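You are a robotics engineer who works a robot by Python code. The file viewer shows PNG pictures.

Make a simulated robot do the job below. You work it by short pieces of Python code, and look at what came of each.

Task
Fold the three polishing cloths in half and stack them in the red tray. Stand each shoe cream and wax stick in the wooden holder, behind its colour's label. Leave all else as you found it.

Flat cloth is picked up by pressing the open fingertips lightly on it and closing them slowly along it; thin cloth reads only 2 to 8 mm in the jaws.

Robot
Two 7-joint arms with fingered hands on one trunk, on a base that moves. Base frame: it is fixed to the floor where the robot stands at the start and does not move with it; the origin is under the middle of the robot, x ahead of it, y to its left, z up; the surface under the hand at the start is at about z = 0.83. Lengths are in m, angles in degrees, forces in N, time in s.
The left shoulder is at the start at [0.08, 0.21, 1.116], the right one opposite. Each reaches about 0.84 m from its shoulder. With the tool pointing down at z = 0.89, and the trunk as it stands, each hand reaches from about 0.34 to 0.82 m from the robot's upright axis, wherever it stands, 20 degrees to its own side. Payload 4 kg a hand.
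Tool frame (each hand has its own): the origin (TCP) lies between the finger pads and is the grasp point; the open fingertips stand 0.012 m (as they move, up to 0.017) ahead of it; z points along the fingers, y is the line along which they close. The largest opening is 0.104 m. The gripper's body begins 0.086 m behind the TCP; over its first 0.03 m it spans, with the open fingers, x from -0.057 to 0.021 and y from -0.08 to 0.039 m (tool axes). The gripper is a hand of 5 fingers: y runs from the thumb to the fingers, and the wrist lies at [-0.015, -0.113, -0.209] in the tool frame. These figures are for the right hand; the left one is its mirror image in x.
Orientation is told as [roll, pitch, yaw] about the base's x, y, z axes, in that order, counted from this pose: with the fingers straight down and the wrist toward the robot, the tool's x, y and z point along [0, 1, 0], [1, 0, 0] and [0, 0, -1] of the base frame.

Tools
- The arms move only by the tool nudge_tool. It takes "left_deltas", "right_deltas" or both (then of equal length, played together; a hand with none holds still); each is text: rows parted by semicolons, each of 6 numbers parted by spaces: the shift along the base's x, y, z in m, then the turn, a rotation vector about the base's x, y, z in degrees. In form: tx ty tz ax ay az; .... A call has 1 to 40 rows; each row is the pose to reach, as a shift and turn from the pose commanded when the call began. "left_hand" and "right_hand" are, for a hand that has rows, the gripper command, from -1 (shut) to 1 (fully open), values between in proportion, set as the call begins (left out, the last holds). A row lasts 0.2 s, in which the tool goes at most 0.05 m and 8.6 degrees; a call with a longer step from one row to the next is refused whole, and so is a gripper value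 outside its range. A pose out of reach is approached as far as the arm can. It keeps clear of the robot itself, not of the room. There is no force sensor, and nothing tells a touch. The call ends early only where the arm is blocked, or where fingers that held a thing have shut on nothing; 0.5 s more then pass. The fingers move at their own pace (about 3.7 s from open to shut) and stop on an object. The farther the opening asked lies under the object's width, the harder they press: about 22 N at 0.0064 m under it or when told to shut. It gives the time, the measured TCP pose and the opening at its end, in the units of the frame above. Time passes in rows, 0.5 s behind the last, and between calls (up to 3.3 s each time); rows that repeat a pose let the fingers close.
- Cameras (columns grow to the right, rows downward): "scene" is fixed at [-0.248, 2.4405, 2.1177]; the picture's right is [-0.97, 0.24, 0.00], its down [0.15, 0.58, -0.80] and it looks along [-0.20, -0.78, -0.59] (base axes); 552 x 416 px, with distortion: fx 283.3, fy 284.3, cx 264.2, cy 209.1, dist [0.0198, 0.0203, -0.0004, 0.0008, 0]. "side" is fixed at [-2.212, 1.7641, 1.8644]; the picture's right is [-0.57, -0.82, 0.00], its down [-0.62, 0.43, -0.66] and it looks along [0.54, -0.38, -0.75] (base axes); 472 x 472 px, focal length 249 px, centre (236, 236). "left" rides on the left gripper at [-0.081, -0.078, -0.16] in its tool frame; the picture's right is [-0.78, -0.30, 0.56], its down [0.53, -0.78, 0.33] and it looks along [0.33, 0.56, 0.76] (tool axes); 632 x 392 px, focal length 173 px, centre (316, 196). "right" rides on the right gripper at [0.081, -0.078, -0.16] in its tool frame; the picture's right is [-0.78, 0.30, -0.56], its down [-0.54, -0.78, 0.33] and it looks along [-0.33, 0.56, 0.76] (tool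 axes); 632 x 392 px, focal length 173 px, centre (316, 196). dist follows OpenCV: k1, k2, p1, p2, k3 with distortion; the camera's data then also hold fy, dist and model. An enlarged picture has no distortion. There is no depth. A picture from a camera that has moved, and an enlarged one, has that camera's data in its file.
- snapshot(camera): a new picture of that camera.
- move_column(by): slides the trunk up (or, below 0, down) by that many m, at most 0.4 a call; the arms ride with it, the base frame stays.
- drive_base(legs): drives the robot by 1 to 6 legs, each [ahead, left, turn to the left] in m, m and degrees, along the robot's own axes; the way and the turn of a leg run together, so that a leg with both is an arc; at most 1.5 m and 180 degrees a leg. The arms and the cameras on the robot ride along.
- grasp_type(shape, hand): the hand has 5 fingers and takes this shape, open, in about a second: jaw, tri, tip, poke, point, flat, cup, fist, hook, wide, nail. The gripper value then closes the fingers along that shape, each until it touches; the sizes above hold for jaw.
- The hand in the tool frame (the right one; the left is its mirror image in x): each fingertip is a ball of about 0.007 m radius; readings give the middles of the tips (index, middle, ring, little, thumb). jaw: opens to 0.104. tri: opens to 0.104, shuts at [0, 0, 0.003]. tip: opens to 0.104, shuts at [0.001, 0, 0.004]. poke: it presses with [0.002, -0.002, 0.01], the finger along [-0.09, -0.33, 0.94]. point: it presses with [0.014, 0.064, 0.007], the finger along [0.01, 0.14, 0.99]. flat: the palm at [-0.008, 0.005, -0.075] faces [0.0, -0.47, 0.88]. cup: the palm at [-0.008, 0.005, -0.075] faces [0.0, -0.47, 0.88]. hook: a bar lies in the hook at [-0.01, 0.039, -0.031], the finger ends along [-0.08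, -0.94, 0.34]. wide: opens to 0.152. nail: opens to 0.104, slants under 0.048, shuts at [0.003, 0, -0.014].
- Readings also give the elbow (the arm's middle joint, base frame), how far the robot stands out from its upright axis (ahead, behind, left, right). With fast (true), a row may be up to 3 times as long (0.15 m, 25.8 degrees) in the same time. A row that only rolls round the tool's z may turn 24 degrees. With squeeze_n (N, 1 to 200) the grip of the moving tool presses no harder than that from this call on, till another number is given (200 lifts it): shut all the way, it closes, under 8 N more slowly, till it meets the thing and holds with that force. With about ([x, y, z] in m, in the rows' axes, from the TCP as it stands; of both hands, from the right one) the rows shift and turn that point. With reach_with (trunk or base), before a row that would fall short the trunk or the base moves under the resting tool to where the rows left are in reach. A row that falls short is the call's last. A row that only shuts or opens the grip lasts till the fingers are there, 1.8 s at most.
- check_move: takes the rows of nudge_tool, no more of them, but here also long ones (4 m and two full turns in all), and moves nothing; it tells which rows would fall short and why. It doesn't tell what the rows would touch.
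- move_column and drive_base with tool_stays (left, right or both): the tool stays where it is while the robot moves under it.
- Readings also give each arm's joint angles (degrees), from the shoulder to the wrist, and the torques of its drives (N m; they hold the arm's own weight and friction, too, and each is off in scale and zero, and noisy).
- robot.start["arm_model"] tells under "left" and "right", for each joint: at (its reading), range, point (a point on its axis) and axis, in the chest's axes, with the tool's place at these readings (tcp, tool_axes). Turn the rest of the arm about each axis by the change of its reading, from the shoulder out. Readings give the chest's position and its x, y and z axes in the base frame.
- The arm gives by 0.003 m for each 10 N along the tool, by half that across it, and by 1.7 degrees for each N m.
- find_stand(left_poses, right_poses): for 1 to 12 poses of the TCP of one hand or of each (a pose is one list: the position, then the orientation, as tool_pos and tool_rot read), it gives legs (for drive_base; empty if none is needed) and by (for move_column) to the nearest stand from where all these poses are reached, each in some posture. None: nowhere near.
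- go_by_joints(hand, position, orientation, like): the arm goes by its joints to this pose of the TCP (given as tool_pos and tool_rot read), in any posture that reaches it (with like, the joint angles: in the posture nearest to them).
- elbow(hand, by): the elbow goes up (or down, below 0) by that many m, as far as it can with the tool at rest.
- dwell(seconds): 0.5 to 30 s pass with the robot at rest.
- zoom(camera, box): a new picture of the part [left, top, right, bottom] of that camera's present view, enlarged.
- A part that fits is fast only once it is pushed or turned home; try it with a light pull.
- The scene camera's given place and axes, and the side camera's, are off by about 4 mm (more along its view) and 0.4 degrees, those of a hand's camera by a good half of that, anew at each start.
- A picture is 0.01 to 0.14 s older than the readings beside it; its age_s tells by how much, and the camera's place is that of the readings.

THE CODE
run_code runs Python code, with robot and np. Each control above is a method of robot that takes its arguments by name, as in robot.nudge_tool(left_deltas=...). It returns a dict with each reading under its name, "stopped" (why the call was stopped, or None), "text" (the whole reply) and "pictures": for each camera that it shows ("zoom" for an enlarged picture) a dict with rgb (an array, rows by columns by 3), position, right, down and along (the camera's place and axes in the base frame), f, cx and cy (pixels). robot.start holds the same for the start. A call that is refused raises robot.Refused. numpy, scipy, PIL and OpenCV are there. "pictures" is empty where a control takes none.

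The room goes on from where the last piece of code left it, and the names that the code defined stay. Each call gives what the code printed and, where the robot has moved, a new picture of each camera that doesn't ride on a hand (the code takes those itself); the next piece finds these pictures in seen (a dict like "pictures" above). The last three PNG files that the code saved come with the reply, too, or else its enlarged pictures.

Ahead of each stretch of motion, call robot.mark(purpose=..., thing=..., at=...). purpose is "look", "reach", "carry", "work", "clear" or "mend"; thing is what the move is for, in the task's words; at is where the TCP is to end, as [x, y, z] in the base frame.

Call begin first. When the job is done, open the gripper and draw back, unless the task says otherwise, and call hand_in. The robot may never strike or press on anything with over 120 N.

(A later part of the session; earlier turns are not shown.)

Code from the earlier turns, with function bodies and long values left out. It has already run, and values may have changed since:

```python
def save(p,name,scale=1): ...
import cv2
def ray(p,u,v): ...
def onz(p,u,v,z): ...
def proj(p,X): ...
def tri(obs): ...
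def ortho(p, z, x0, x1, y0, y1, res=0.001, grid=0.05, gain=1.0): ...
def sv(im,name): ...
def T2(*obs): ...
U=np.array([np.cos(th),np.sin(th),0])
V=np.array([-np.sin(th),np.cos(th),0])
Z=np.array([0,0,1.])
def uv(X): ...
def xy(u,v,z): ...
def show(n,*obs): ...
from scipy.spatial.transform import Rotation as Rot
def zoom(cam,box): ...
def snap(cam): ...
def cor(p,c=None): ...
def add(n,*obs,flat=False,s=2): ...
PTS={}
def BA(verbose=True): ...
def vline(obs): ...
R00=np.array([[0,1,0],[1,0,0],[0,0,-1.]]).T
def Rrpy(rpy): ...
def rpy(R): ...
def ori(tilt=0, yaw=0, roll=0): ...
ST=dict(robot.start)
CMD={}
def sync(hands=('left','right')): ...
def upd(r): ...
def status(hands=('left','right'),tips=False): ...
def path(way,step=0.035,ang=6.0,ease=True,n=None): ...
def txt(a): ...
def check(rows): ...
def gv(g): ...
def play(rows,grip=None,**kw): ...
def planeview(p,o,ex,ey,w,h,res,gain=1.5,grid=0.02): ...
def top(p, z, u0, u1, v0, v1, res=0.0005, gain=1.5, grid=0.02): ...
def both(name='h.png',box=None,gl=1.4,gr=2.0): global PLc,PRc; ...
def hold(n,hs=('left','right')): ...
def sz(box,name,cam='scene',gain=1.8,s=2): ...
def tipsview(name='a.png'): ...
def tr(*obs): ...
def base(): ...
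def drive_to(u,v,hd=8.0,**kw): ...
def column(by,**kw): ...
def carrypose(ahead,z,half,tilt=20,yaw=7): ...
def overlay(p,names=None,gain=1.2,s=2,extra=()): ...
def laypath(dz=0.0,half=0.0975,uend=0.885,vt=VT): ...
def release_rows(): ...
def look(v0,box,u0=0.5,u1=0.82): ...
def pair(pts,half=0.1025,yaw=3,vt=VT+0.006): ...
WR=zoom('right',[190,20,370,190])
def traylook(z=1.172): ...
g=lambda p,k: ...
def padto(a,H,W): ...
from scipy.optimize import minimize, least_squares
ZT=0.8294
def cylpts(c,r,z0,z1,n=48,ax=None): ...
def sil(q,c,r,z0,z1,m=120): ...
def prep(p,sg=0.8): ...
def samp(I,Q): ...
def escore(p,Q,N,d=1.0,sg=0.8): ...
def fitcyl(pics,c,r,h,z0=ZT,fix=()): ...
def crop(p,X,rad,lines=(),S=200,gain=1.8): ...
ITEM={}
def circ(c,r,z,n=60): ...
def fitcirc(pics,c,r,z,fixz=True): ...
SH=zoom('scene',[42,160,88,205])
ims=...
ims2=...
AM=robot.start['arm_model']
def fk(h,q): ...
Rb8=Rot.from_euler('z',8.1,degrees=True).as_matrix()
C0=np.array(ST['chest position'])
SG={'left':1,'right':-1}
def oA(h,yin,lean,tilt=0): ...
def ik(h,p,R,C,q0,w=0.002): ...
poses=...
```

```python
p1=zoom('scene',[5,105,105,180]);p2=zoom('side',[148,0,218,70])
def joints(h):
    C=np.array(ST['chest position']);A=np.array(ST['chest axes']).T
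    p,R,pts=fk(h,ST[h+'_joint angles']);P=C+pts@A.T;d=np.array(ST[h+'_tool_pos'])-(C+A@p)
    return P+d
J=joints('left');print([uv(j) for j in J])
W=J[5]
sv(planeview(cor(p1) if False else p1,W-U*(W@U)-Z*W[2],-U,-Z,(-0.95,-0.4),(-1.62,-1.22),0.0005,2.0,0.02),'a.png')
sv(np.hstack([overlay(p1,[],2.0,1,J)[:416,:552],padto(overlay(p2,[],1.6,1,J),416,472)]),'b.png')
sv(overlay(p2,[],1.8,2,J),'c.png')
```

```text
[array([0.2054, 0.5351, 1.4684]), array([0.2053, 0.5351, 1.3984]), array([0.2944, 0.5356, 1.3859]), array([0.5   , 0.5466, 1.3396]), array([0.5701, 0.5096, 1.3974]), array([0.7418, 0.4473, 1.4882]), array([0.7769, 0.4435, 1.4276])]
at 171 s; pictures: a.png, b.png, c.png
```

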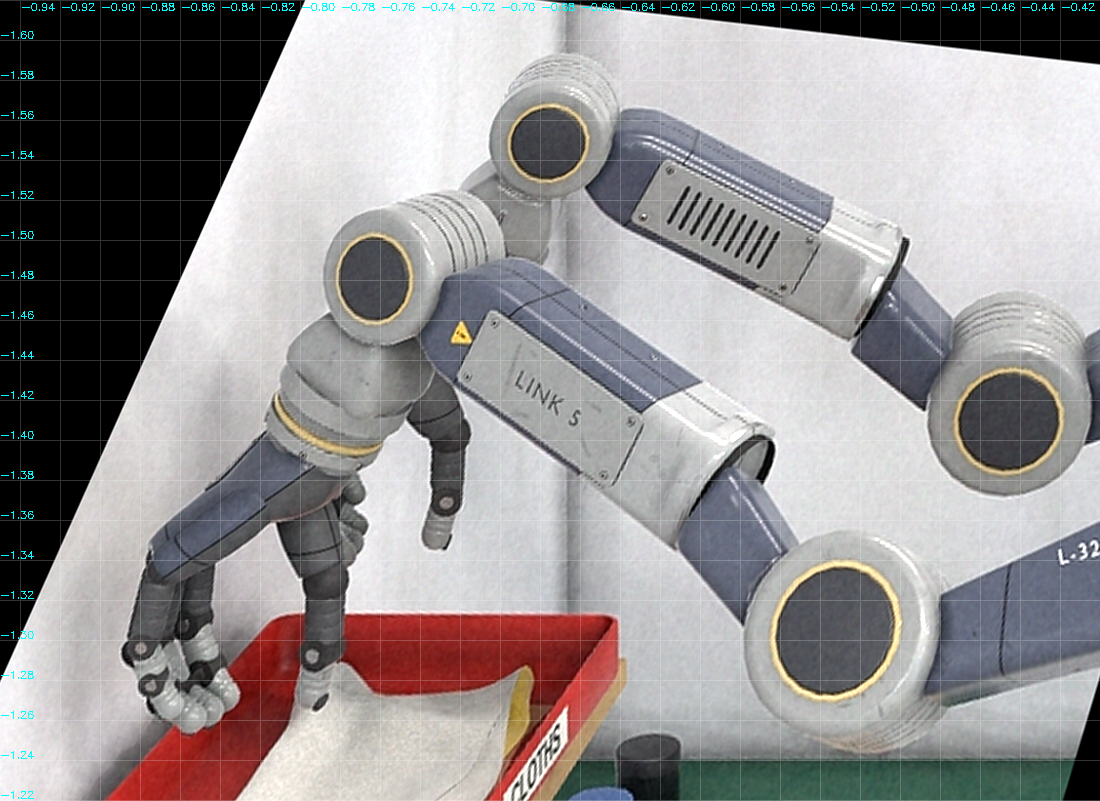

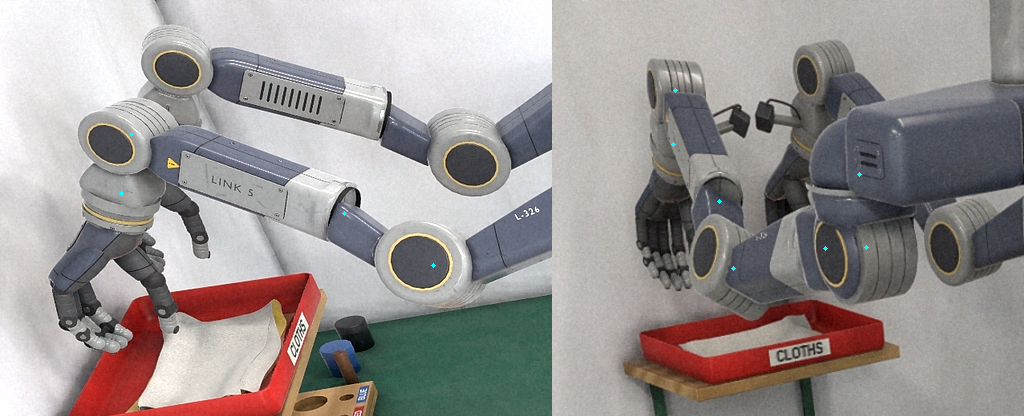

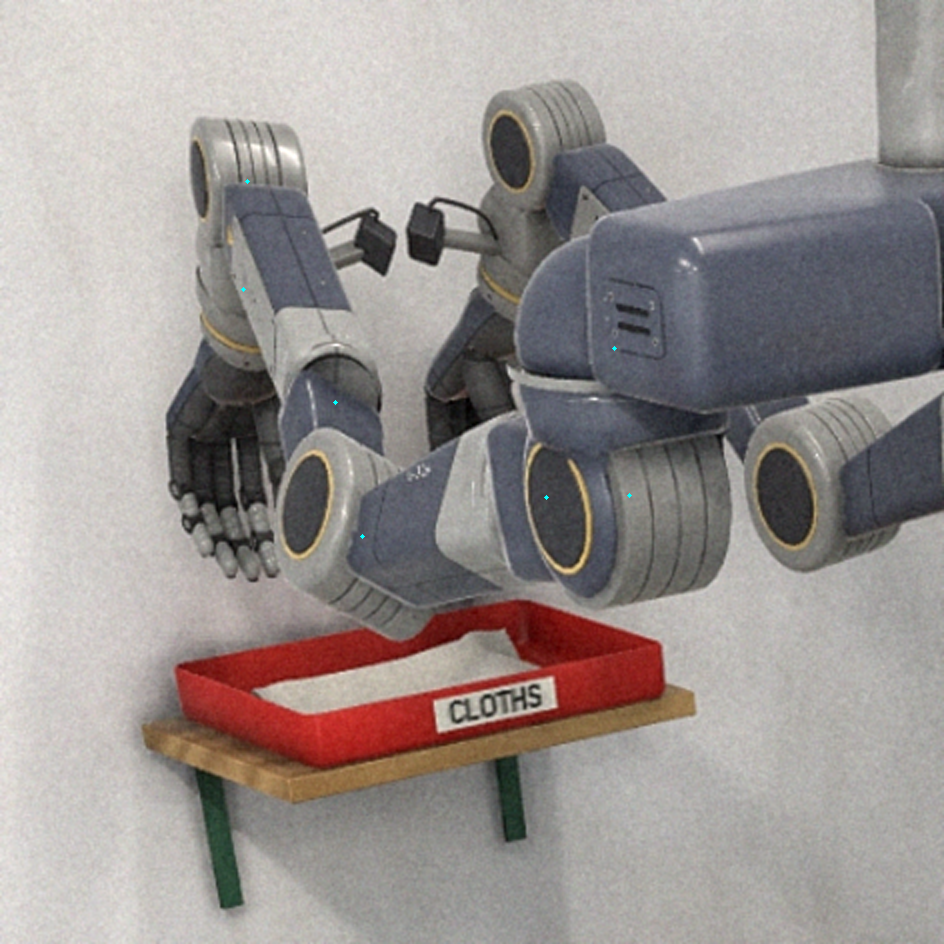

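```python
way={'left':[(xy(0.73,0.43,1.27),oA('left',18,12)),(xy(0.655,0.445,1.255),oA('left',32,24)),(xy(0.615,0.45,1.215),oA('left',40,30))],
     'right':[(xy(0.73,0.15,1.27),oA('right',14,12)),(xy(0.655,0.08,1.255),oA('right',22,24)),(xy(0.615,0.05,1.215),oA('right',28,30))]}
rows=path(way,step=0.04,ang=7);print(len(rows['left']));r=check(rows)
if 'every row' in r['text']:
    robot.mark(purpose='clear',thing='red tray with the polishing cloths',at=list(map(float,xy(0.615,0.45,1.215))))
    play(rows);status()
    traylook(1.176);sz([5,105,105,180],'b.png')
```

```text
9
every row is in reach
left fingertips at the last pose, as now bent (base frame): [[0.564, 0.517, 1.208], [0.572, 0.53, 1.217], [0.579, 0.541, 1.229], [0.584, 0.546, 1.247], [0.525, 0.547, 1.212]]
right fingertips at the last pose, as now bent (base frame): [[0.619, 0.153, 1.209], [0.628, 0.141, 1.217], [0.636, 0.132, 1.228], [0.642, 0.127, 1.247], [0.582, 0.12, 1.212]]
t 173.6 stopped None base [0.0725, 0.3394, 8.1] uv [0.119 0.326] chest z 1.4011 out [0.55, 0.27, 0.38, 0.31]
  left uvz [0.6141 0.4521 1.215 ] cmd [0.615 0.45  1.215] rot [29.7, -0.1, -31.9] gap 0.0333 elbow [0.3795 0.6384 1.183 ] q [25.4, 45.6, -52.1, 117.6, 17.1, -101.1, -8.4]
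  right uvz [0.6134 0.0508 1.2155] cmd [0.615 0.05  1.215] rot [-30.0, -0.1, 36.1] gap 0.033 elbow [0.3343 0.0722 1.135 ] q [16.9, 31.4, -10.0, 119.6, 5.7, -103.9, -40.4]
at 174 s; pictures: scene, side, a.png, c.png, b.png
```

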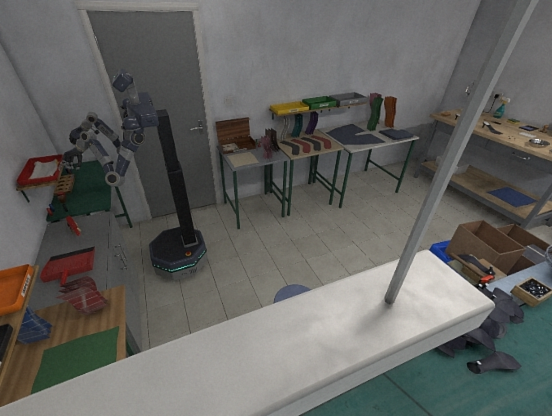

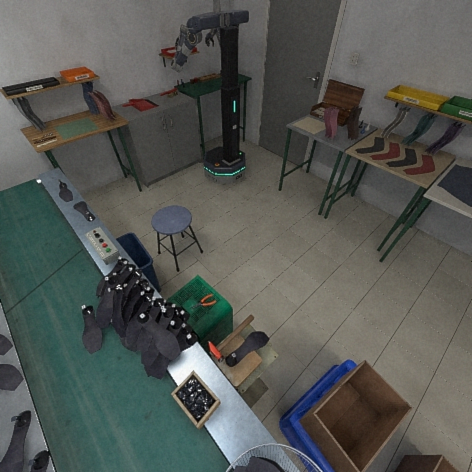

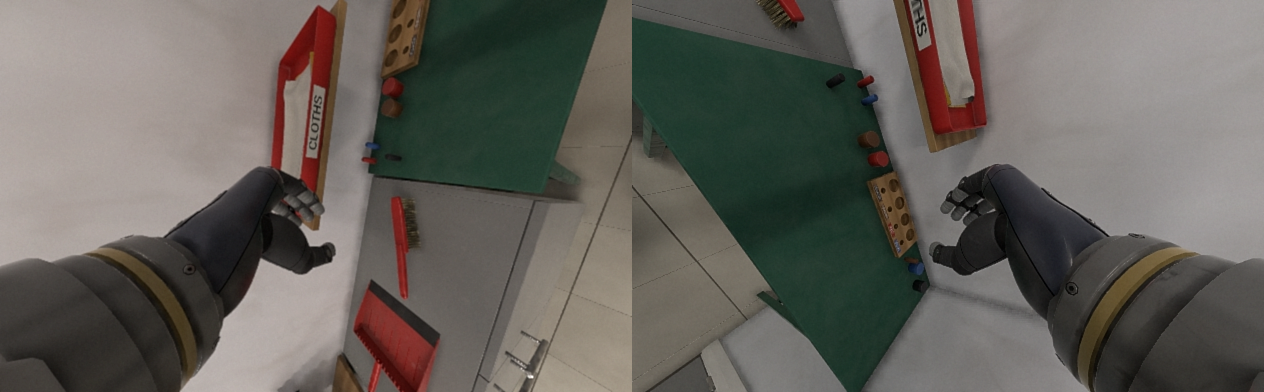

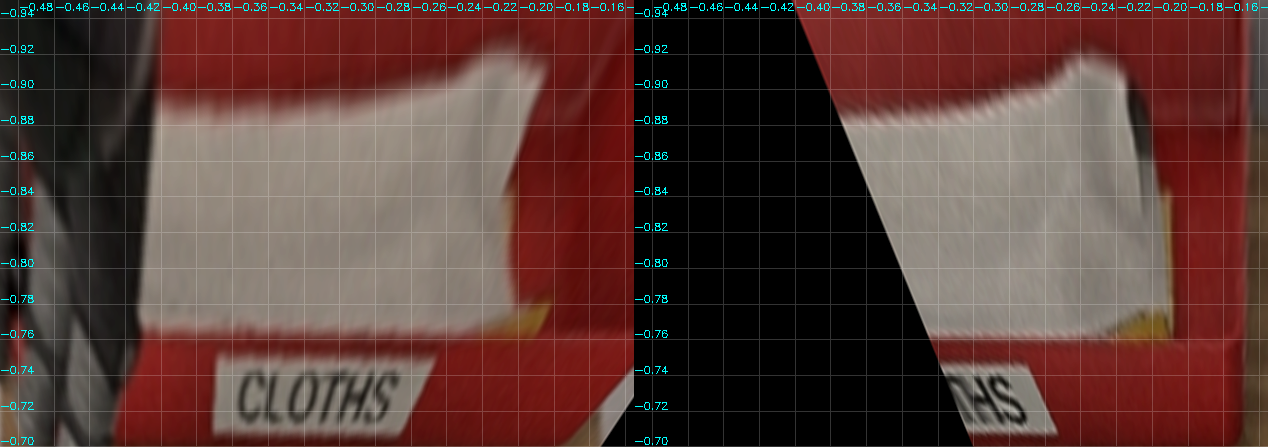

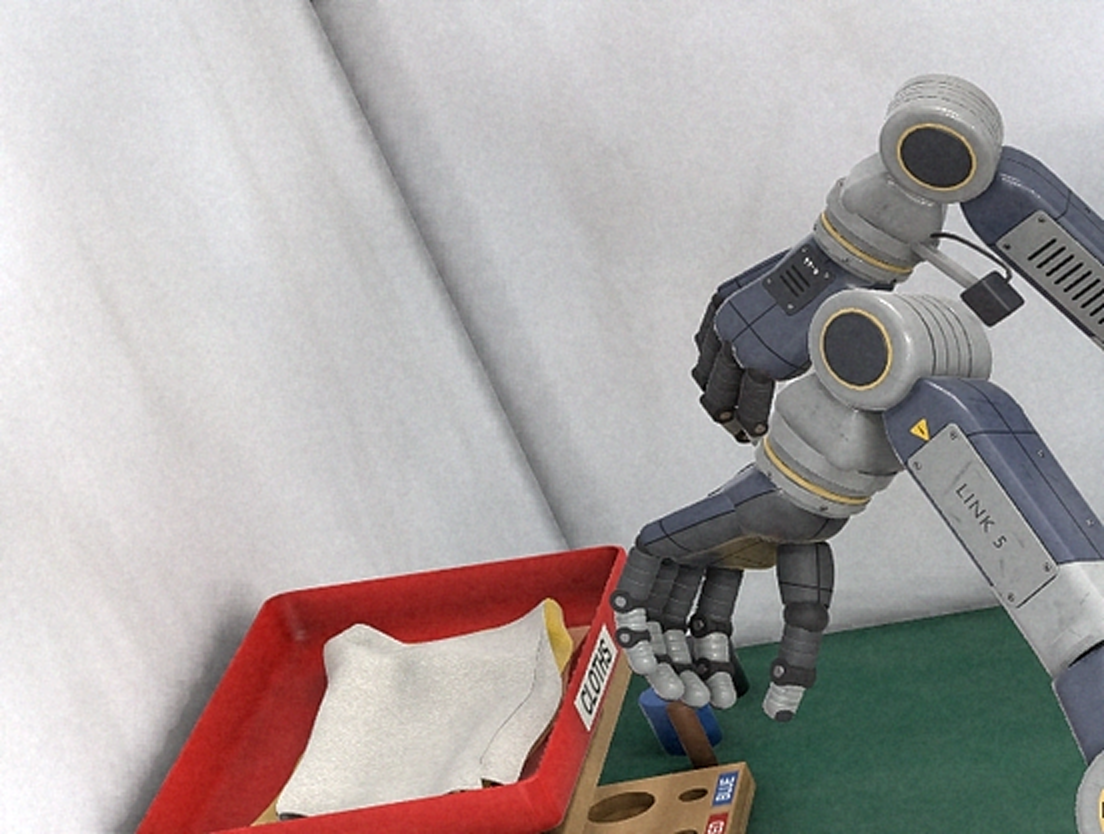

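```python
a=zoom('right',[270,20,380,140]);b=zoom('left',[250,20,360,140])
print(a['rgb'].shape)
sv(np.hstack([cv2.resize(g(a,2.0),None,fx=1.8,fy=1.8,interpolation=cv2.INTER_CUBIC),cv2.resize(g(b,1.6),None,fx=1.8,fy=1.8,interpolation=cv2.INTER_CUBIC)]),'a.png')
s1=sz([15,153,62,190],'b.png',s=2,gain=1.5);s2=sz([160,40,198,64],'c.png',cam='side',s=2,gain=1.5)
```

```text
(392, 632, 3)
at 174 s; pictures: b.png, c.png
```

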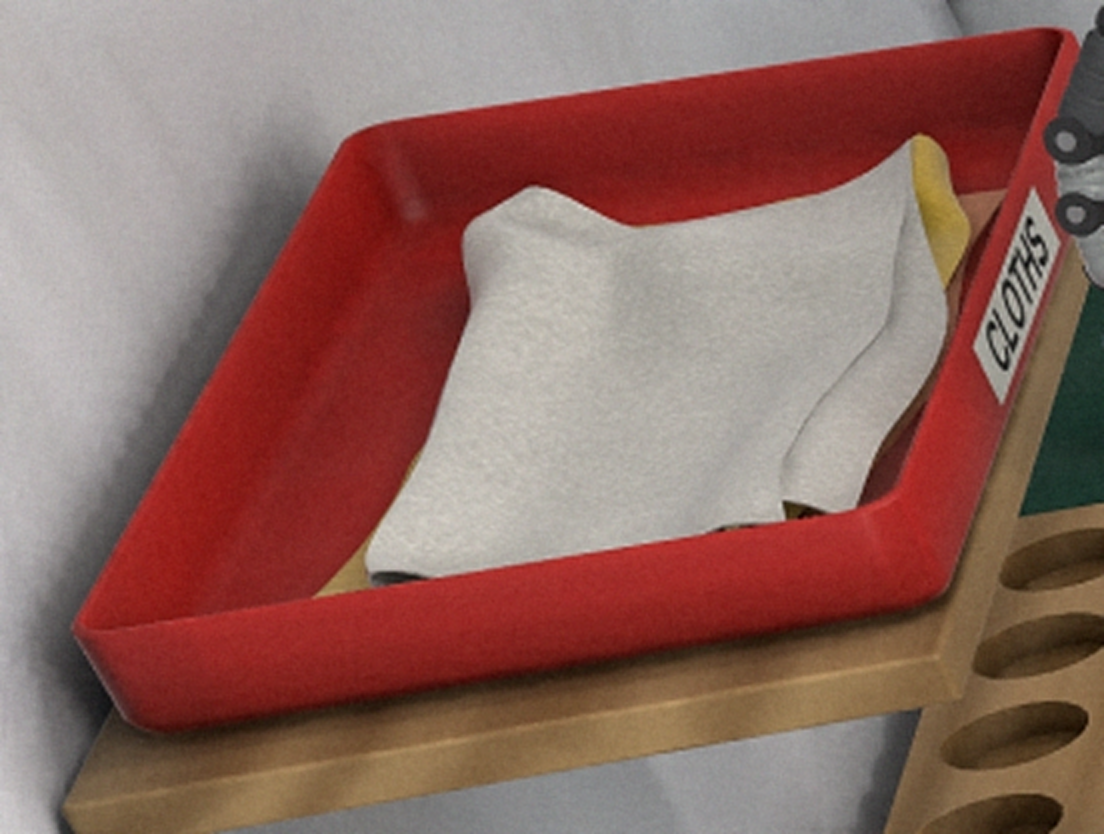

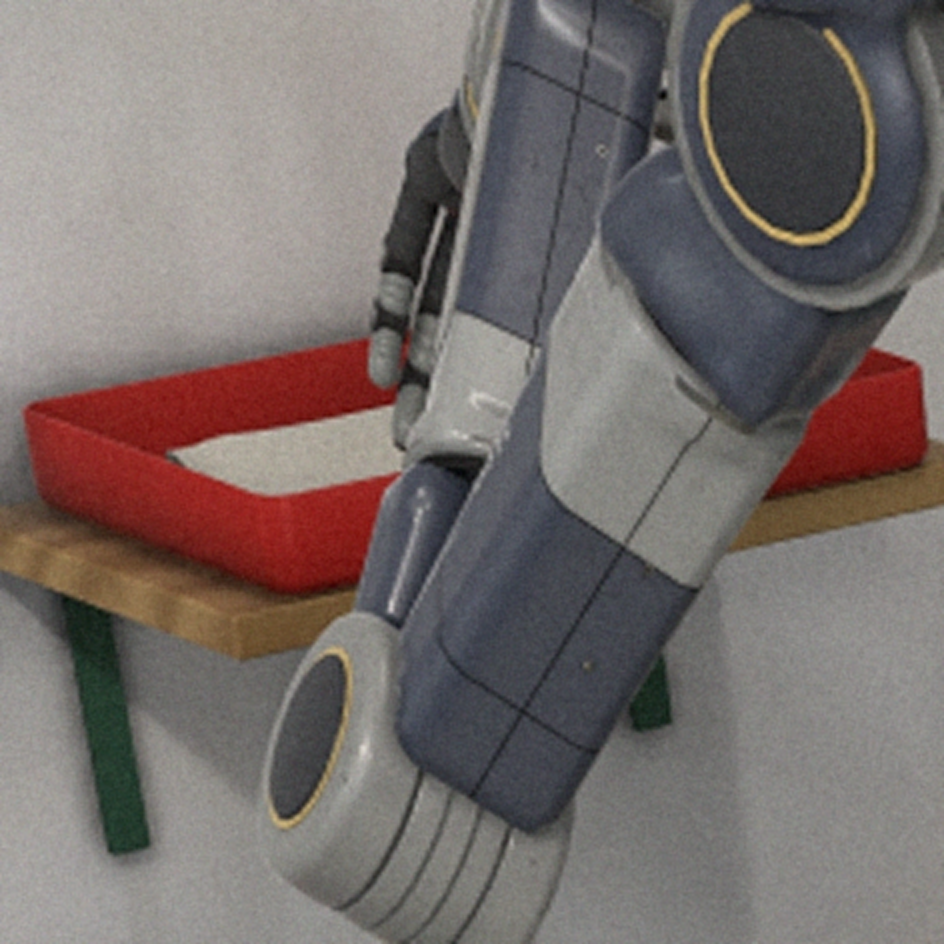

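```python
a=zoom('right',[290,50,370,125]);b=zoom('left',[250,40,360,140])
sv(np.hstack([g(a,2.0),g(b,1.6)]),'a.png')
```

```text
at 174 s; pictures: a.png
```

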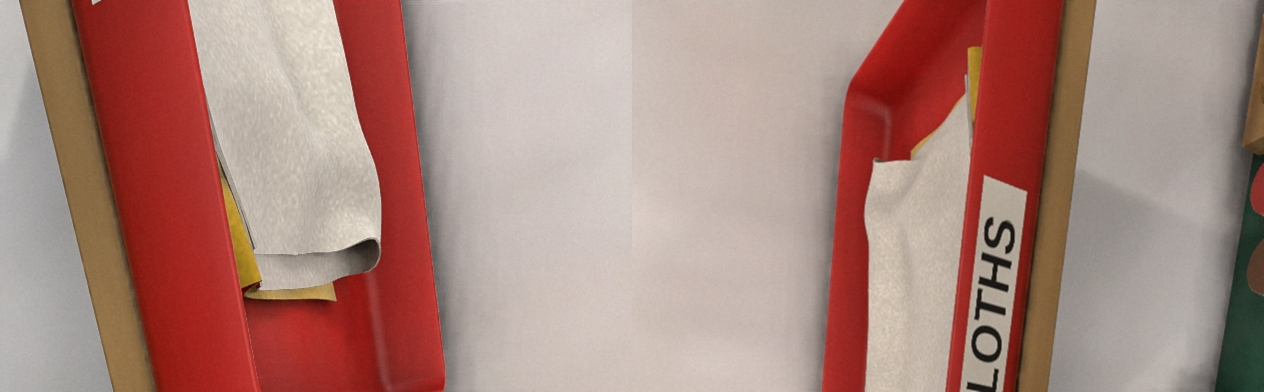

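```python
robot.mark(purpose='reach',thing='shoe creams',at=list(map(float,xy(0.686,0.145,0.985))))
column(-0.23);status()
drive_to(0.19,0.02);status()
```

```text
t 177.0 stopped None base [0.0725, 0.3394, 8.1] uv [0.119 0.326] chest z 1.1718 out [0.55, 0.27, 0.38, 0.31]
  left uvz [0.6135 0.4524 0.9861] cmd [0.6135 0.4524 0.9861] rot [29.8, -0.1, -31.9] gap 0.0333 elbow [0.3797 0.6394 0.954 ] q [25.7, 45.8, -52.3, 117.6, 17.4, -101.0, -8.2]
  right uvz [0.6126 0.0506 0.9861] cmd [0.6126 0.0506 0.9861] rot [-30.0, -0.1, 36.1] gap 0.033 elbow [0.334  0.0702 0.906 ] q [17.6, 31.4, -10.8, 119.7, 6.0, -103.8, -40.1]
t 179.6 stopped None base [0.1892, 0.0402, 8.0] uv [0.193  0.0135] chest z 1.1718 out [0.55, 0.27, 0.38, 0.31]
  left uvz [0.6865 0.1445 0.9851] cmd [0.6865 0.1445 0.9851] rot [29.8, 0.0, -32.0] gap 0.0333 elbow [0.4518 0.3334 0.954 ] q [25.6, 45.7, -52.4, 117.5, 17.2, -101.0, -8.2]
  right uvz [ 0.6855 -0.2564  0.9855] cmd [ 0.6855 -0.2564  0.9855] rot [-30.0, -0.1, 36.0] gap 0.033 elbow [ 0.4061 -0.2358  0.906 ] q [17.5, 31.4, -10.8, 119.5, 6.0, -103.8, -40.1]
at 180 s; pictures: scene, side
```

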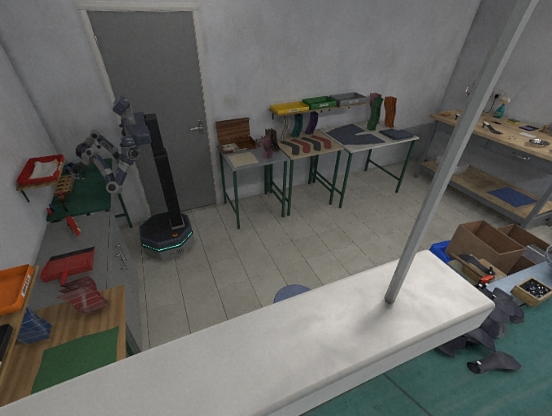

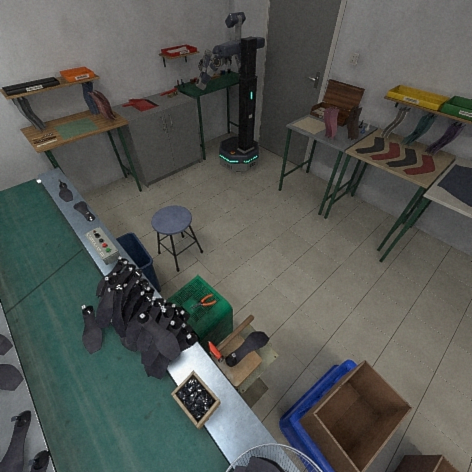

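```python
robot.mark(purpose='reach',thing='blue shoe cream',at=list(map(float,xy(0.864,-0.322,0.864))))
upd(robot.grasp_type(shape='tri',hand='right'));upd(robot.grasp_type(shape='tri',hand='left'));status(tips=True)
both('a.png',gl=1.5,gr=1.9);AL,AR=PLc,PRc
p1=sz([45,130,115,195],'b.png');p2=sz([188,50,238,100],'c.png',cam='side')
```

```text
t 181.4 stopped None base [0.1892, 0.0402, 8.1] uv [0.193  0.0135] chest z 1.1718 out [0.56, 0.27, 0.38, 0.32]
  left uvz [0.6862 0.1454 0.9852] cmd [0.6865 0.1445 0.9851] rot [29.8, -0.1, -32.0] gap 0.0984 elbow [0.4518 0.3334 0.954 ] q [25.6, 45.7, -52.4, 117.6, 17.2, -101.0, -8.2]
    tips [[-0.0087, 0.0583, 0.0024], [0.0095, 0.0583, 0.0034], [0.0252, -0.0085, -0.0534], [0.0361, -0.0094, -0.0567], [0.0002, -0.0585, 0.0023]]
    tip low z [0.9719 0.9801 1.037  1.0453 0.9762] tq [0.66, 8.62, 2.38, 2.42, -0.48, 0.58, 0.06]
  right uvz [ 0.6853 -0.2555  0.9859] cmd [ 0.6855 -0.2564  0.9855] rot [-30.0, -0.1, 36.0] gap 0.1029 elbow [ 0.4061 -0.2358  0.906 ] q [17.5, 31.4, -10.8, 119.6, 5.9, -103.8, -40.0]
    tips [[0.0081, 0.0536, 0.0034], [-0.0086, 0.0593, 0.0043], [-0.0245, -0.0074, -0.0543], [-0.0358, -0.0086, -0.06], [0.0003, -0.0591, 0.002]]
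    tip low z [0.972  0.9796 1.0382 1.0487 0.9769] tq [-0.6, 8.27, 0.22, 2.46, -0.09, 1.1, 0.05]
at 181 s; pictures: scene, side, a.png, b.png, c.png
```

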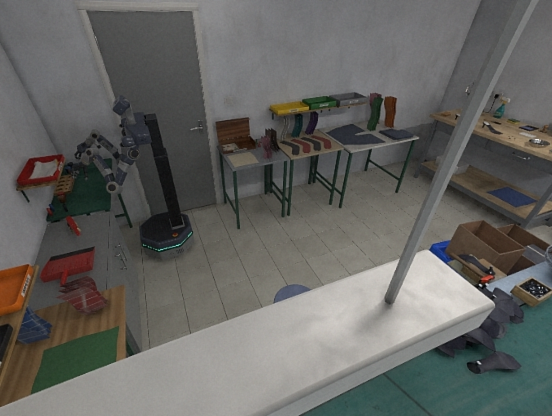

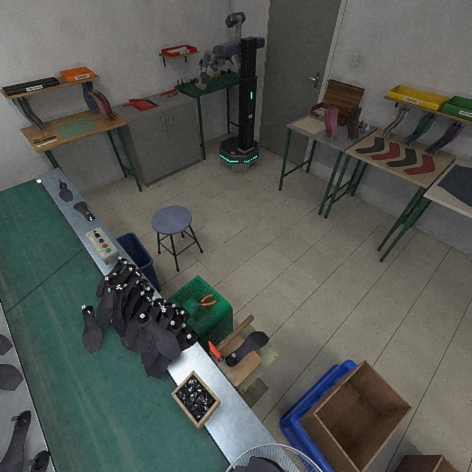

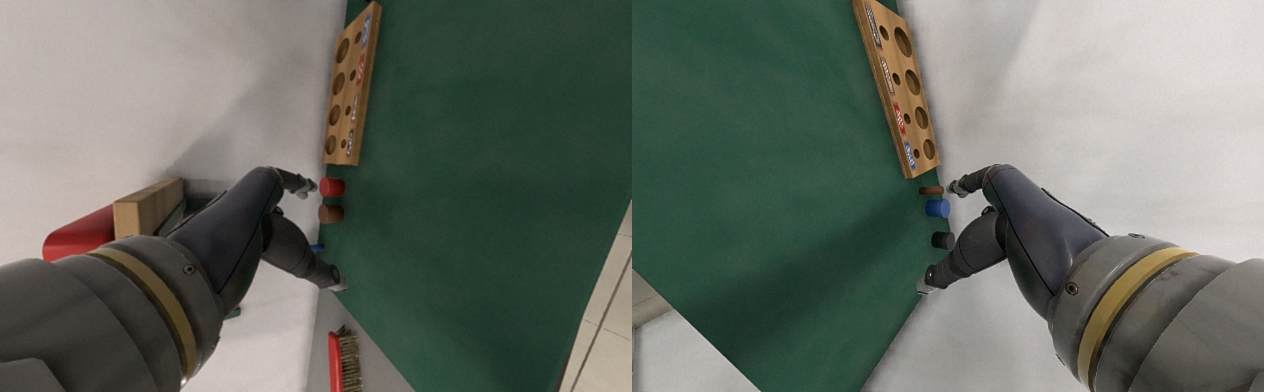

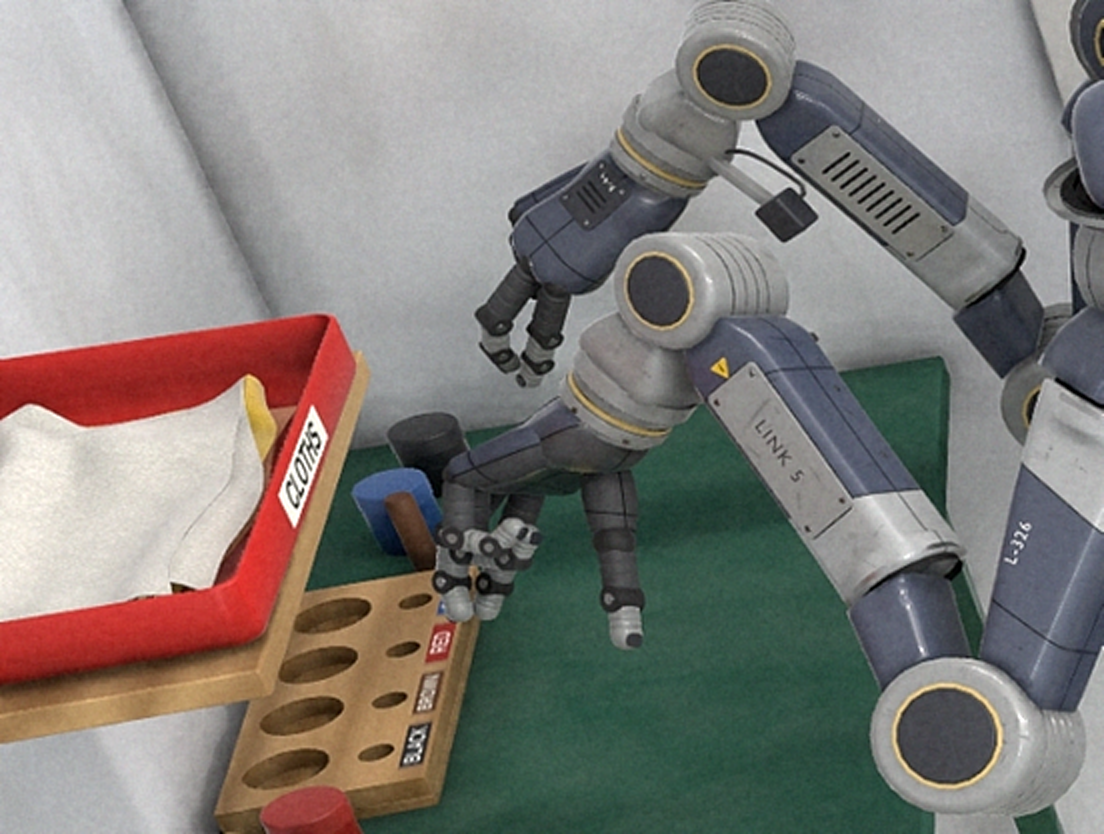

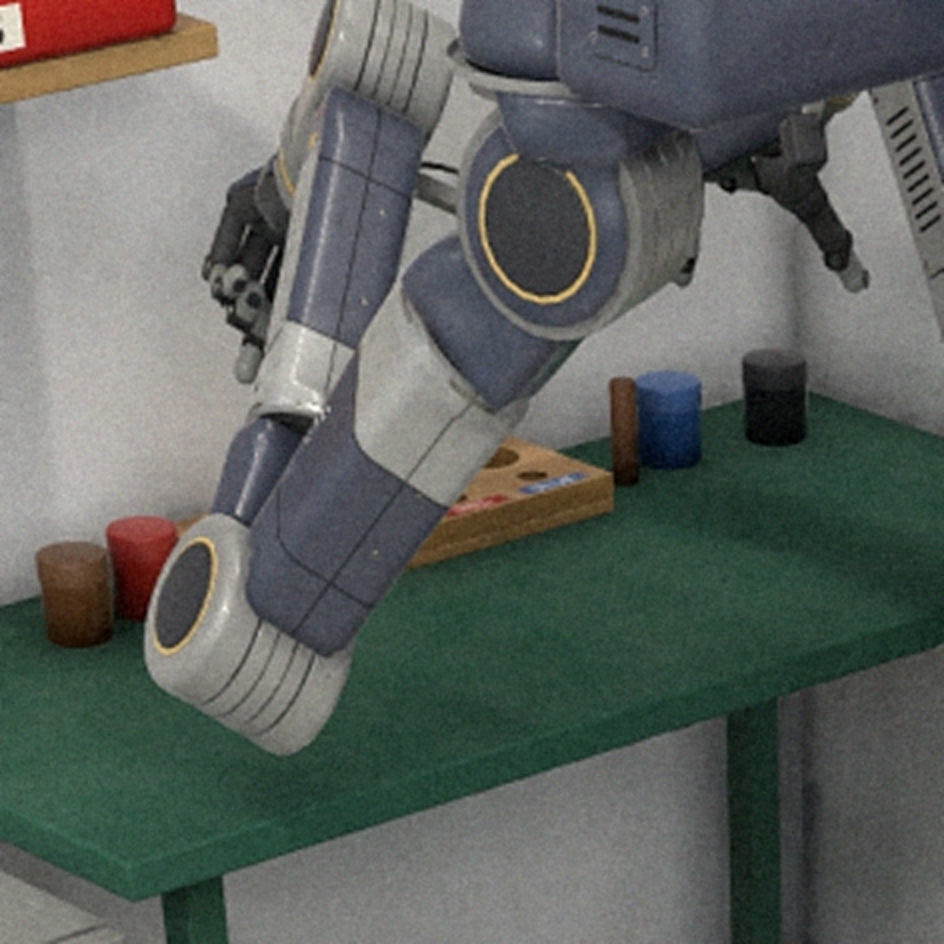

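```python
ZL=zoom('left',[250,0,440,170]);ZR=zoom('right',[192,10,382,180])
ZL2=zoom('left',[280,165,390,235]);ZR2=zoom('right',[250,180,360,255])
HN=['H black','H brown','H red','H blue','h black','h brown','h red','h blue']
for n in HN:
    r0=0.0235 if n[0]=='H' else 0.010
    a=fitcirc([ZL],PTS[n],r0,0.8505);b=fitcirc([ZR],PTS[n],r0,0.8505);c=fitcirc([ZL,ZR],PTS[n],r0,0.8505,False)
    print(n.ljust(8),'L',uv([*a[:2],0])[:2],'%.4f'%a[2],'R',uv([*b[:2],0])[:2],'%.4f'%b[2],'both',uv([*c[:2],c[3]]),'%.4f'%c[2])
ims=[]
for n,p in [('red cream',ZL2),('brown cream',ZL2),('blue cream',ZR2),('black cream',ZR2),('brown stick',ZR2)]:
    st='stick' in n
    x=fitcyl([p],ITEM[n],0.0084 if st else 0.0224,0.057 if st else 0.044,fix=(3,));print(n,uv([*x[:2],0]),x[2:],'was',uv([*ITEM[n][:2],0]))
    ims.append(crop(p,np.r_[x[:2],ZT+x[3]/2],0.042,[sil(cor(p),x[:2],x[2],ZT,ZT+x[3],60)[0]],S=250,gain=2.2))
sv(np.hstack(ims),'a.png');sv(np.hstack([g(ZL,1.6),g(ZR,2.0)]),'b.png')
```

```text
H black  L [0.8918 0.0212] 0.0234 R [0.8911 0.021 ] 0.0235 both [0.8916 0.0213 0.8503] 0.0235
H brown  L [ 0.8921 -0.0469] 0.0233 R [ 0.8911 -0.0472] 0.0235 both [ 0.8918 -0.0469  0.8502] 0.0235
H red    L [ 0.8925 -0.1154] 0.0234 R [ 0.8912 -0.1153] 0.0236 both [ 0.8919 -0.1152  0.8504] 0.0235
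H blue   L [ 0.8925 -0.1837] 0.0234 R [ 0.8911 -0.1834] 0.0235 both [ 0.8918 -0.1834  0.8505] 0.0235
h black  L [0.8416 0.0214] 0.0098 R [0.8409 0.0211] 0.0100 both [0.8414 0.0213 0.8503] 0.0099
h brown  L [ 0.8418 -0.0469] 0.0098 R [ 0.841  -0.0472] 0.0100 both [ 0.8418 -0.047   0.8502] 0.0099
h red    L [ 0.8424 -0.1153] 0.0099 R [ 0.8409 -0.1153] 0.0100 both [ 0.8417 -0.1153  0.8504] 0.0100
h blue   L [ 0.8423 -0.1837] 0.0099 R [ 0.8412 -0.1836] 0.0100 both [ 0.8418 -0.1836  0.8504] 0.0100
red cream [0.8631 0.1197 0.    ] [0.0225 0.044 ] was [0.8619 0.1177 0.    ]
brown cream [0.8528 0.1812 0.    ] [0.0227 0.044 ] was [0.852  0.1792 0.    ]
blue cream [ 0.8657 -0.3235  0.    ] [0.0228 0.044 ] was [ 0.8641 -0.3221  0.    ]
black cream [ 0.8541 -0.4109  0.    ] [0.0229 0.044 ] was [ 0.8515 -0.4082  0.    ]
brown stick [ 0.8488 -0.2699  0.    ] [0.0091 0.057 ] was [ 0.8469 -0.2687  0.    ]
at 181 s; pictures: a.png, b.png
```

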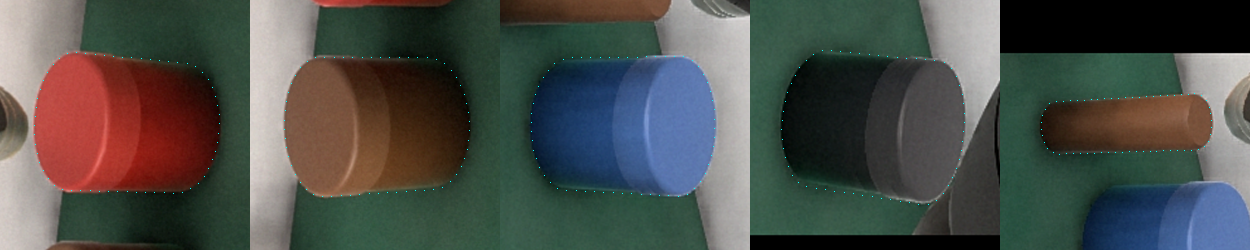

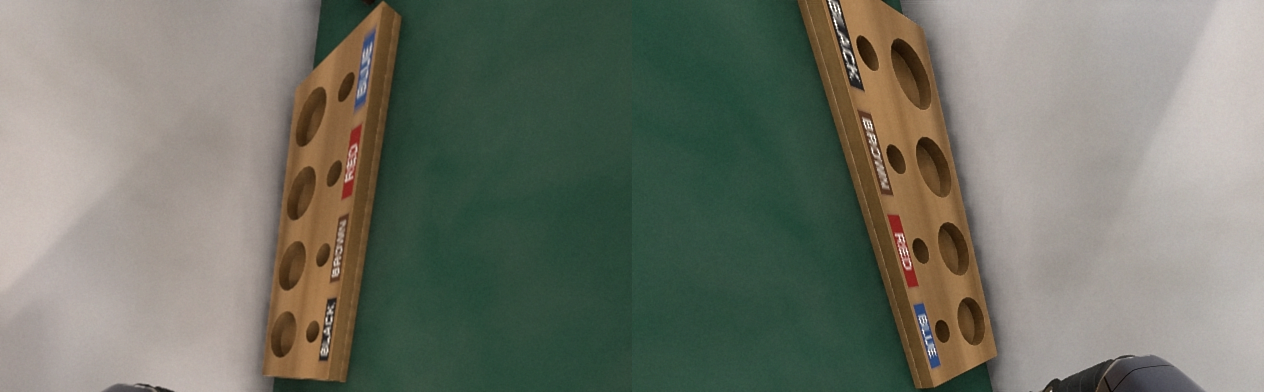

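```python
HOLE={c:xy(0.8914,v,0.8505) for c,v in zip(['black','brown','red','blue'],[0.0212,-0.047,-0.1153,-0.1835])}
hole={c:xy(0.8414,v,0.8505) for c,v in zip(['black','brown','red','blue'],[0.0212,-0.047,-0.1153,-0.1835])}
def toolview(p,h,x,y0=-0.1,y1=0.1,z0=-0.14,z1=0.03,res=0.00025,gain=2.0):
    P=np.array(ST[h+'_tool_pos']);R=Rrpy(ST[h+'_tool_rot'])
    return planeview(p,P+R[:,0]*x,R[:,1],R[:,2],(y0,y1),(z0,z1),res,gain,0.01)
p3=zoom('scene',[66,158,92,184])
sv(toolview(p3,'left',0.017),'a.png')
q=zoom('right',[270,150,400,300]);sv(toolview(q,'right',0.017,gain=2.5),'b.png')
```

```text
at 181 s; pictures: a.png, b.png
```

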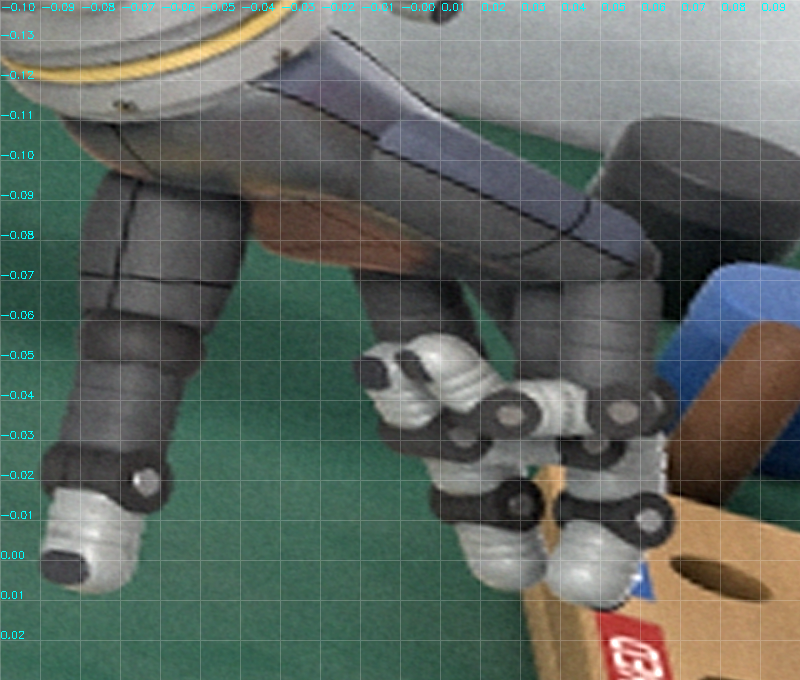

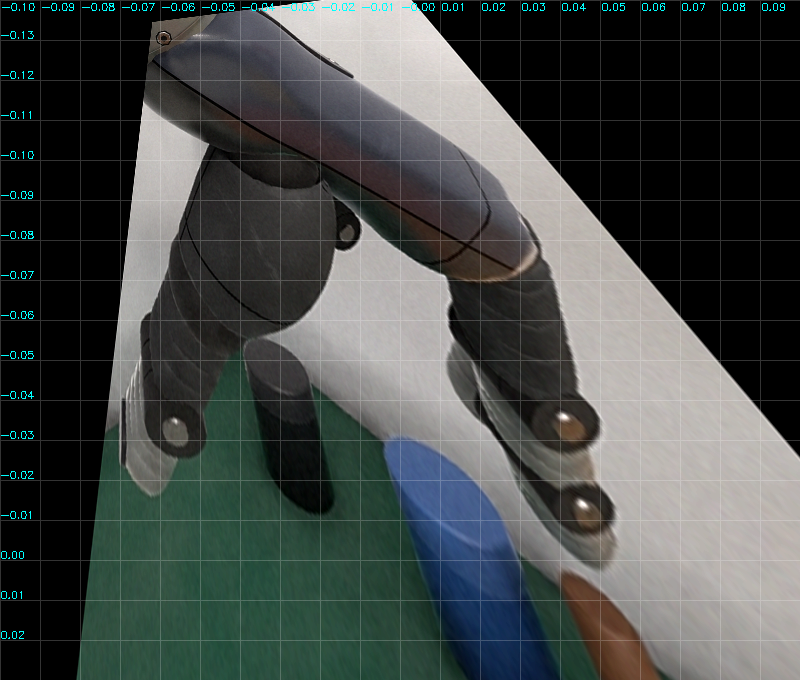

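```python
POS={'red cream':xy(0.8631,0.1195,ZT),'brown cream':xy(0.8530,0.1808,ZT),'blue cream':xy(0.8657,-0.3232,ZT),'black cream':xy(0.8538,-0.4105,ZT),
     'brown stick':xy(0.8486,-0.2696,ZT),'black stick':xy(0.8103,0.329,ZT),'blue stick':xy(0.8995,0.2903,ZT),'red stick':xy(0.9065,0.339,ZT)}
DIM=lambda n:(0.0083,0.057) if 'stick' in n else (0.0222,0.044)
SHAPE={'left':'tri','right':'tri'}
def spheres(h,gap):
    a=gap/2;S=[]
    def chain(nm,pts,k=3):
        pts=np.array(pts)
        for i in range(len(pts)-1):
            for t in np.arange(k)/k: S.append((nm,pts[i]*(1-t)+pts[i+1]*t))
        S.append((nm,pts[-1]))
    ix=0.0085 if SHAPE[h]=='tri' else 0.002
    chain('index',[(ix,a+0.007,0.003,0.007),(ix+0.0015,a*0.85+0.017,-0.012,0.009),(0.011,a*0.55+0.028,-0.034,0.010),(0.012,0.025,-0.078,0.013)])
    if SHAPE[h]=='tri': chain('middle',[(-0.009,a+0.007,0.004,0.007),(-0.009,a*0.85+0.019,-0.012,0.009),(-0.009,a*0.55+0.033,-0.034,0.010),(-0.009,0.028,-0.078,0.013)])
    else: chain('middle',[(-0.009,-0.008,-0.05,0.007),(-0.009,0.012,-0.035,0.009),(-0.009,0.035,-0.035,0.010),(-0.009,0.028,-0.078,0.013)])
    chain('ring',[(-0.025,-0.008,-0.054,0.007),(-0.027,0.01,-0.04,0.009),(-0.03,0.033,-0.04,0.010),(-0.029,0.026,-0.08,0.013)])
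    chain('little',[(-0.036,-0.009,-0.058,0.007),(-0.042,0.008,-0.047,0.009),(-0.047,0.028,-0.046,0.010),(-0.046,0.022,-0.082,0.013)])
    chain('thumb',[(0,-a-0.008,0.002,0.008),(0,-a*0.85-0.016,-0.02,0.011),(0,-a*0.4-0.028,-0.055,0.014),(0,-0.04,-0.09,0.02)])
    chain('wrist',[(-0.015,-0.052,-0.128,0.037),(-0.015,-0.073,-0.153,0.037),(-0.015,-0.115,-0.208,0.046)],2)
    S.append(('camera',np.array((0.086,-0.085,-0.17,0.026))))
    A=np.array([s[1] for s in S]);A[:,0]*=-SG[h]
    return [s[0] for s in S],A
def boxd(P,lo,hi):
    d=np.maximum(np.array(lo)-P,P-np.array(hi));return np.linalg.norm(np.maximum(d,0),axis=1)+np.minimum(d.max(1),0)
def cyld(P,c,r,H):
    d=np.c_[np.linalg.norm(P[:,:2]-c[:2],axis=1)-r,P[:,2]-(c[2]+H)];return np.linalg.norm(np.maximum(d,0),axis=1)+np.minimum(d.max(1),0)
def clear(h,poses,gap,skip=(),held=None,lim=0.012,pos=None):
    pos=pos or POS;nm,A=spheres(h,gap);best={}
    for k,(p,R) in enumerate(poses):
        P=p+A[:,:3]@R.T;r=A[:,3];N=list(nm)
        if held:
            n,off=held;rr,H=DIM(n);b=p+R@off;ring=np.vstack(cylpts(b,rr,b[2],b[2]+H,12))
            P=np.vstack([P,ring]);r=np.r_[r,np.zeros(len(ring))];N+=['held']*len(ring)
        T=np.c_[P@U,P@V,P[:,2]]
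        D={'wall':0.9365-T[:,0],'side':T[:,1]+0.503,'table':T[:,2]-ZT,'shelf':boxd(T,(0.725,0.125,1.143),(0.94,0.503,1.195)),'holder':boxd(T,(0.809,-0.226,0.8),(0.926,0.065,0.8505)),
           'bracket':np.minimum(boxd(T,(0.92,0.18,1.02),(0.94,0.20,1.143)),boxd(T,(0.92,0.43,1.02),(0.94,0.45,1.143))),
           'arm of bracket':np.minimum(boxd(T,(0.75,0.18,1.13),(0.94,0.20,1.143)),boxd(T,(0.75,0.43,1.13),(0.94,0.45,1.143)))}
        for n,c in pos.items():
            if n not in skip and not(held and n==held[0]): D[n]=cyld(P,c,*DIM(n))
        for o,d in D.items():
            d=d-r
            for part in set(N):
                m=min(d[i] for i in range(len(N)) if N[i]==part)
                if m<best.get((o,part),(9,))[0]: best[(o,part)]=(m,k)
    out=sorted((v[0],k,v[1]) for k,v in best.items() if v[0]<lim)
    return '; '.join('%s-%s %.1f@%d'%(k[1],k[0],m*1000,i) for m,k,i in out) or 'free'
def rowposes(h,rows): return [(CMD[h][0]+r[:3],Rot.from_rotvec(r[3:],degrees=True).as_matrix()@CMD[h][1]) for r in rows[h]]
for n,h,yin,lean in [('blue cream','right',25,30),('black cream','right',15,30),('brown cream','left',20,38),('red cream','left',30,38)]:
    print(n,clear(h,[(POS[n]+Z*z,oA(h,yin,lean)) for z in (0.07,0.055,0.045,0.035)],0.06,skip=[n],lim=0.02))
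full={c+' cream':HOLE[c]-Z*0.015 for c in HOLE}
for lean in (30,38):
  for yin in (35,45,55,65,75):
    print(lean,yin,clear('left',[(HOLE['red']+Z*(0.035-0.015),oA('left',yin,lean))],0.052,skip=['red cream'],pos=full))
```

```text
blue cream middle-wall 19.8@0
black cream free
brown cream index-red cream 1.7@3
red cream thumb-brown cream 16.6@2; index-holder 17.4@3
30 35 middle-wall 1.4@0; little-wall 2.0@0; index-blue cream 4.5@0; ring-wall 4.6@0; index-holder 6.2@0; thumb-holder 10.3@0
30 45 index-blue cream -0.5@0; little-wall 2.8@0; middle-wall 5.8@0; index-holder 6.2@0; ring-wall 7.5@0; thumb-holder 10.3@0
30 55 index-blue cream -4.9@0; little-wall 4.5@0; index-holder 6.2@0; thumb-holder 10.3@0; middle-wall 11.1@0; ring-wall 11.3@0; middle-blue cream 11.7@0
30 65 index-blue cream -6.2@0; index-holder 6.2@0; middle-blue cream 6.8@0; little-wall 7.2@0; thumb-brown cream 9.2@0; thumb-holder 10.3@0
30 75 index-blue cream -5.0@0; middle-blue cream 2.0@0; thumb-brown cream 5.6@0; index-holder 6.2@0; thumb-holder 10.3@0; little-wall 10.8@0
38 35 index-blue cream 0.8@0; middle-wall 2.6@0; index-holder 5.4@0; little-wall 7.2@0; ring-wall 8.6@0; thumb-holder 10.4@0
38 45 index-blue cream -3.8@0; index-holder 5.4@0; middle-wall 7.2@0; little-wall 9.1@0; thumb-holder 10.4@0
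38 55 index-blue cream -6.8@0; index-holder 5.4@0; middle-blue cream 9.3@0; thumb-holder 10.4@0; middle-wall 11.3@0; little-wall 11.9@0
38 65 index-blue cream -8.2@0; middle-blue cream 5.0@0; index-holder 5.4@0; thumb-brown cream 9.1@0; thumb-holder 10.4@0
38 75 index-blue cream -5.7@0; middle-blue cream 1.0@0; index-holder 5.4@0; thumb-brown cream 5.8@0; thumb-holder 10.4@0
at 181 s; pictures: none, as the robot has not moved
```

```python
for lean in (-15,-22,-30):
  for yin in (-45,-55,-65):
    print('blue place',lean,yin,clear('right',[(HOLE['blue']+Z*(0.035-0.015),oA('right',yin,lean))],0.052,skip=['blue cream'],pos=full,lim=0.015))
for lean in (-15,-22,-30):
  for yin in (0,-15,-30):
    print('blue pick',lean,yin,clear('right',[(POS['blue cream']+Z*z,oA('right',yin,lean)) for z in (0.07,0.05,0.035)],0.058,skip=['blue cream'],lim=0.02))
for lean in (30,35):
  for yin in (-5,5,12):
    print('brown pick',lean,yin,clear('left',[(POS['brown cream']+Z*z,oA('left',yin,lean)) for z in (0.07,0.05,0.035)],0.058,skip=['brown cream'],lim=0.025))
C=np.array(ST['chest position'])
q0=np.array(ST['right_joint angles'])
for p,yin,lean in [(POS['blue cream']+Z*0.035,-15,-22),(HOLE['blue']+Z*0.02,-55,-22),(HOLE['blue']+Z*0.02,-65,-22)]:
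    q,e,pts=ik('right',p,oA('right',yin,lean),C,q0);print('err %.3f'%e,np.round(q),'elbow',pts[3].round(2),'wrist',pts[5].round(2));q0=q
```

```text
blue place -15 -45 index-wall 3.8@0; middle-holder 6.8@0; thumb-holder 10.1@0; index-holder 12.3@0; middle-wall 14.0@0
blue place -15 -55 middle-holder 6.8@0; index-wall 8.3@0; thumb-holder 10.1@0; index-holder 12.3@0; thumb-red cream 14.2@0
blue place -15 -65 middle-holder 6.8@0; thumb-red cream 8.8@0; thumb-holder 10.1@0; index-holder 12.3@0; index-wall 13.6@0
blue place -22 -45 index-wall 5.1@0; middle-holder 5.9@0; thumb-holder 10.1@0; index-holder 13.4@0
blue place -22 -55 middle-holder 5.9@0; index-wall 9.8@0; thumb-holder 10.1@0; index-holder 13.4@0; thumb-red cream 14.0@0
blue place -22 -65 middle-holder 5.9@0; thumb-red cream 9.3@0; thumb-holder 10.1@0; index-holder 13.4@0
blue place -30 -45 middle-holder 5.0@0; index-wall 6.6@0; thumb-holder 10.3@0; index-holder 14.7@0
blue place -30 -55 middle-holder 5.0@0; thumb-holder 10.3@0; index-wall 11.5@0; thumb-red cream 13.7@0; index-holder 14.7@0
blue place -30 -65 middle-holder 5.0@0; thumb-red cream 9.1@0; thumb-holder 10.3@0; index-holder 14.7@0
blue pick -15 0 middle-wall 11.8@0; index-wall 16.8@0
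blue pick -15 -15 little-black cream 16.3@2; index-wall 17.9@0; middle-wall 18.0@0
blue pick -15 -30 little-black cream 13.4@2; ring-black cream 19.7@2
blue pick -22 0 middle-wall 11.8@0; little-black cream 14.7@2; index-wall 16.8@0
blue pick -22 -15 little-black cream 8.5@2; middle-wall 19.0@0; index-wall 19.0@0
blue pick -22 -30 little-black cream 6.0@2; ring-black cream 13.6@2
blue pick -30 0 little-black cream 6.8@2; middle-wall 11.8@0; wrist-side 16.8@0; index-wall 16.8@0; ring-black cream 19.9@2
blue pick -30 -15 little-black cream 0.1@2; ring-black cream 15.1@2; middle-wall 19.9@0
blue pick -30 -30 little-black cream -2.7@2; ring-black cream 7.1@2
brown pick 30 -5 index-table 21.2@2; index-red cream 23.5@2; middle-wall 23.9@0
brown pick 30 5 wrist-shelf 15.2@0; index-red cream 16.4@2; index-table 21.2@2
brown pick 30 12 wrist-shelf 10.8@0; index-red cream 10.9@2; index-table 21.2@2
brown pick 35 -5 index-red cream 19.9@2; index-table 20.7@2; middle-wall 23.7@0
brown pick 35 5 index-red cream 14.0@2; index-table 20.7@2
brown pick 35 12 index-red cream 8.9@2; index-table 20.7@2; wrist-shelf 23.6@0
err 0.000 [ 18.  49.  11.  56.  18. -71.  -6.] elbow [ 0.48 -0.25  0.96] wrist [ 0.73 -0.38  1.05]
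err 0.000 [ -7.  45.   3.  62. -25. -72.  67.] elbow [ 0.47 -0.17  0.95] wrist [ 0.75 -0.14  1.06]
err 0.000 [ -9.  48.   2.  58. -32. -76.  79.] elbow [ 0.48 -0.16  0.96] wrist [ 0.76 -0.12  1.06]
at 181 s; pictures: none, as the robot has not moved
```

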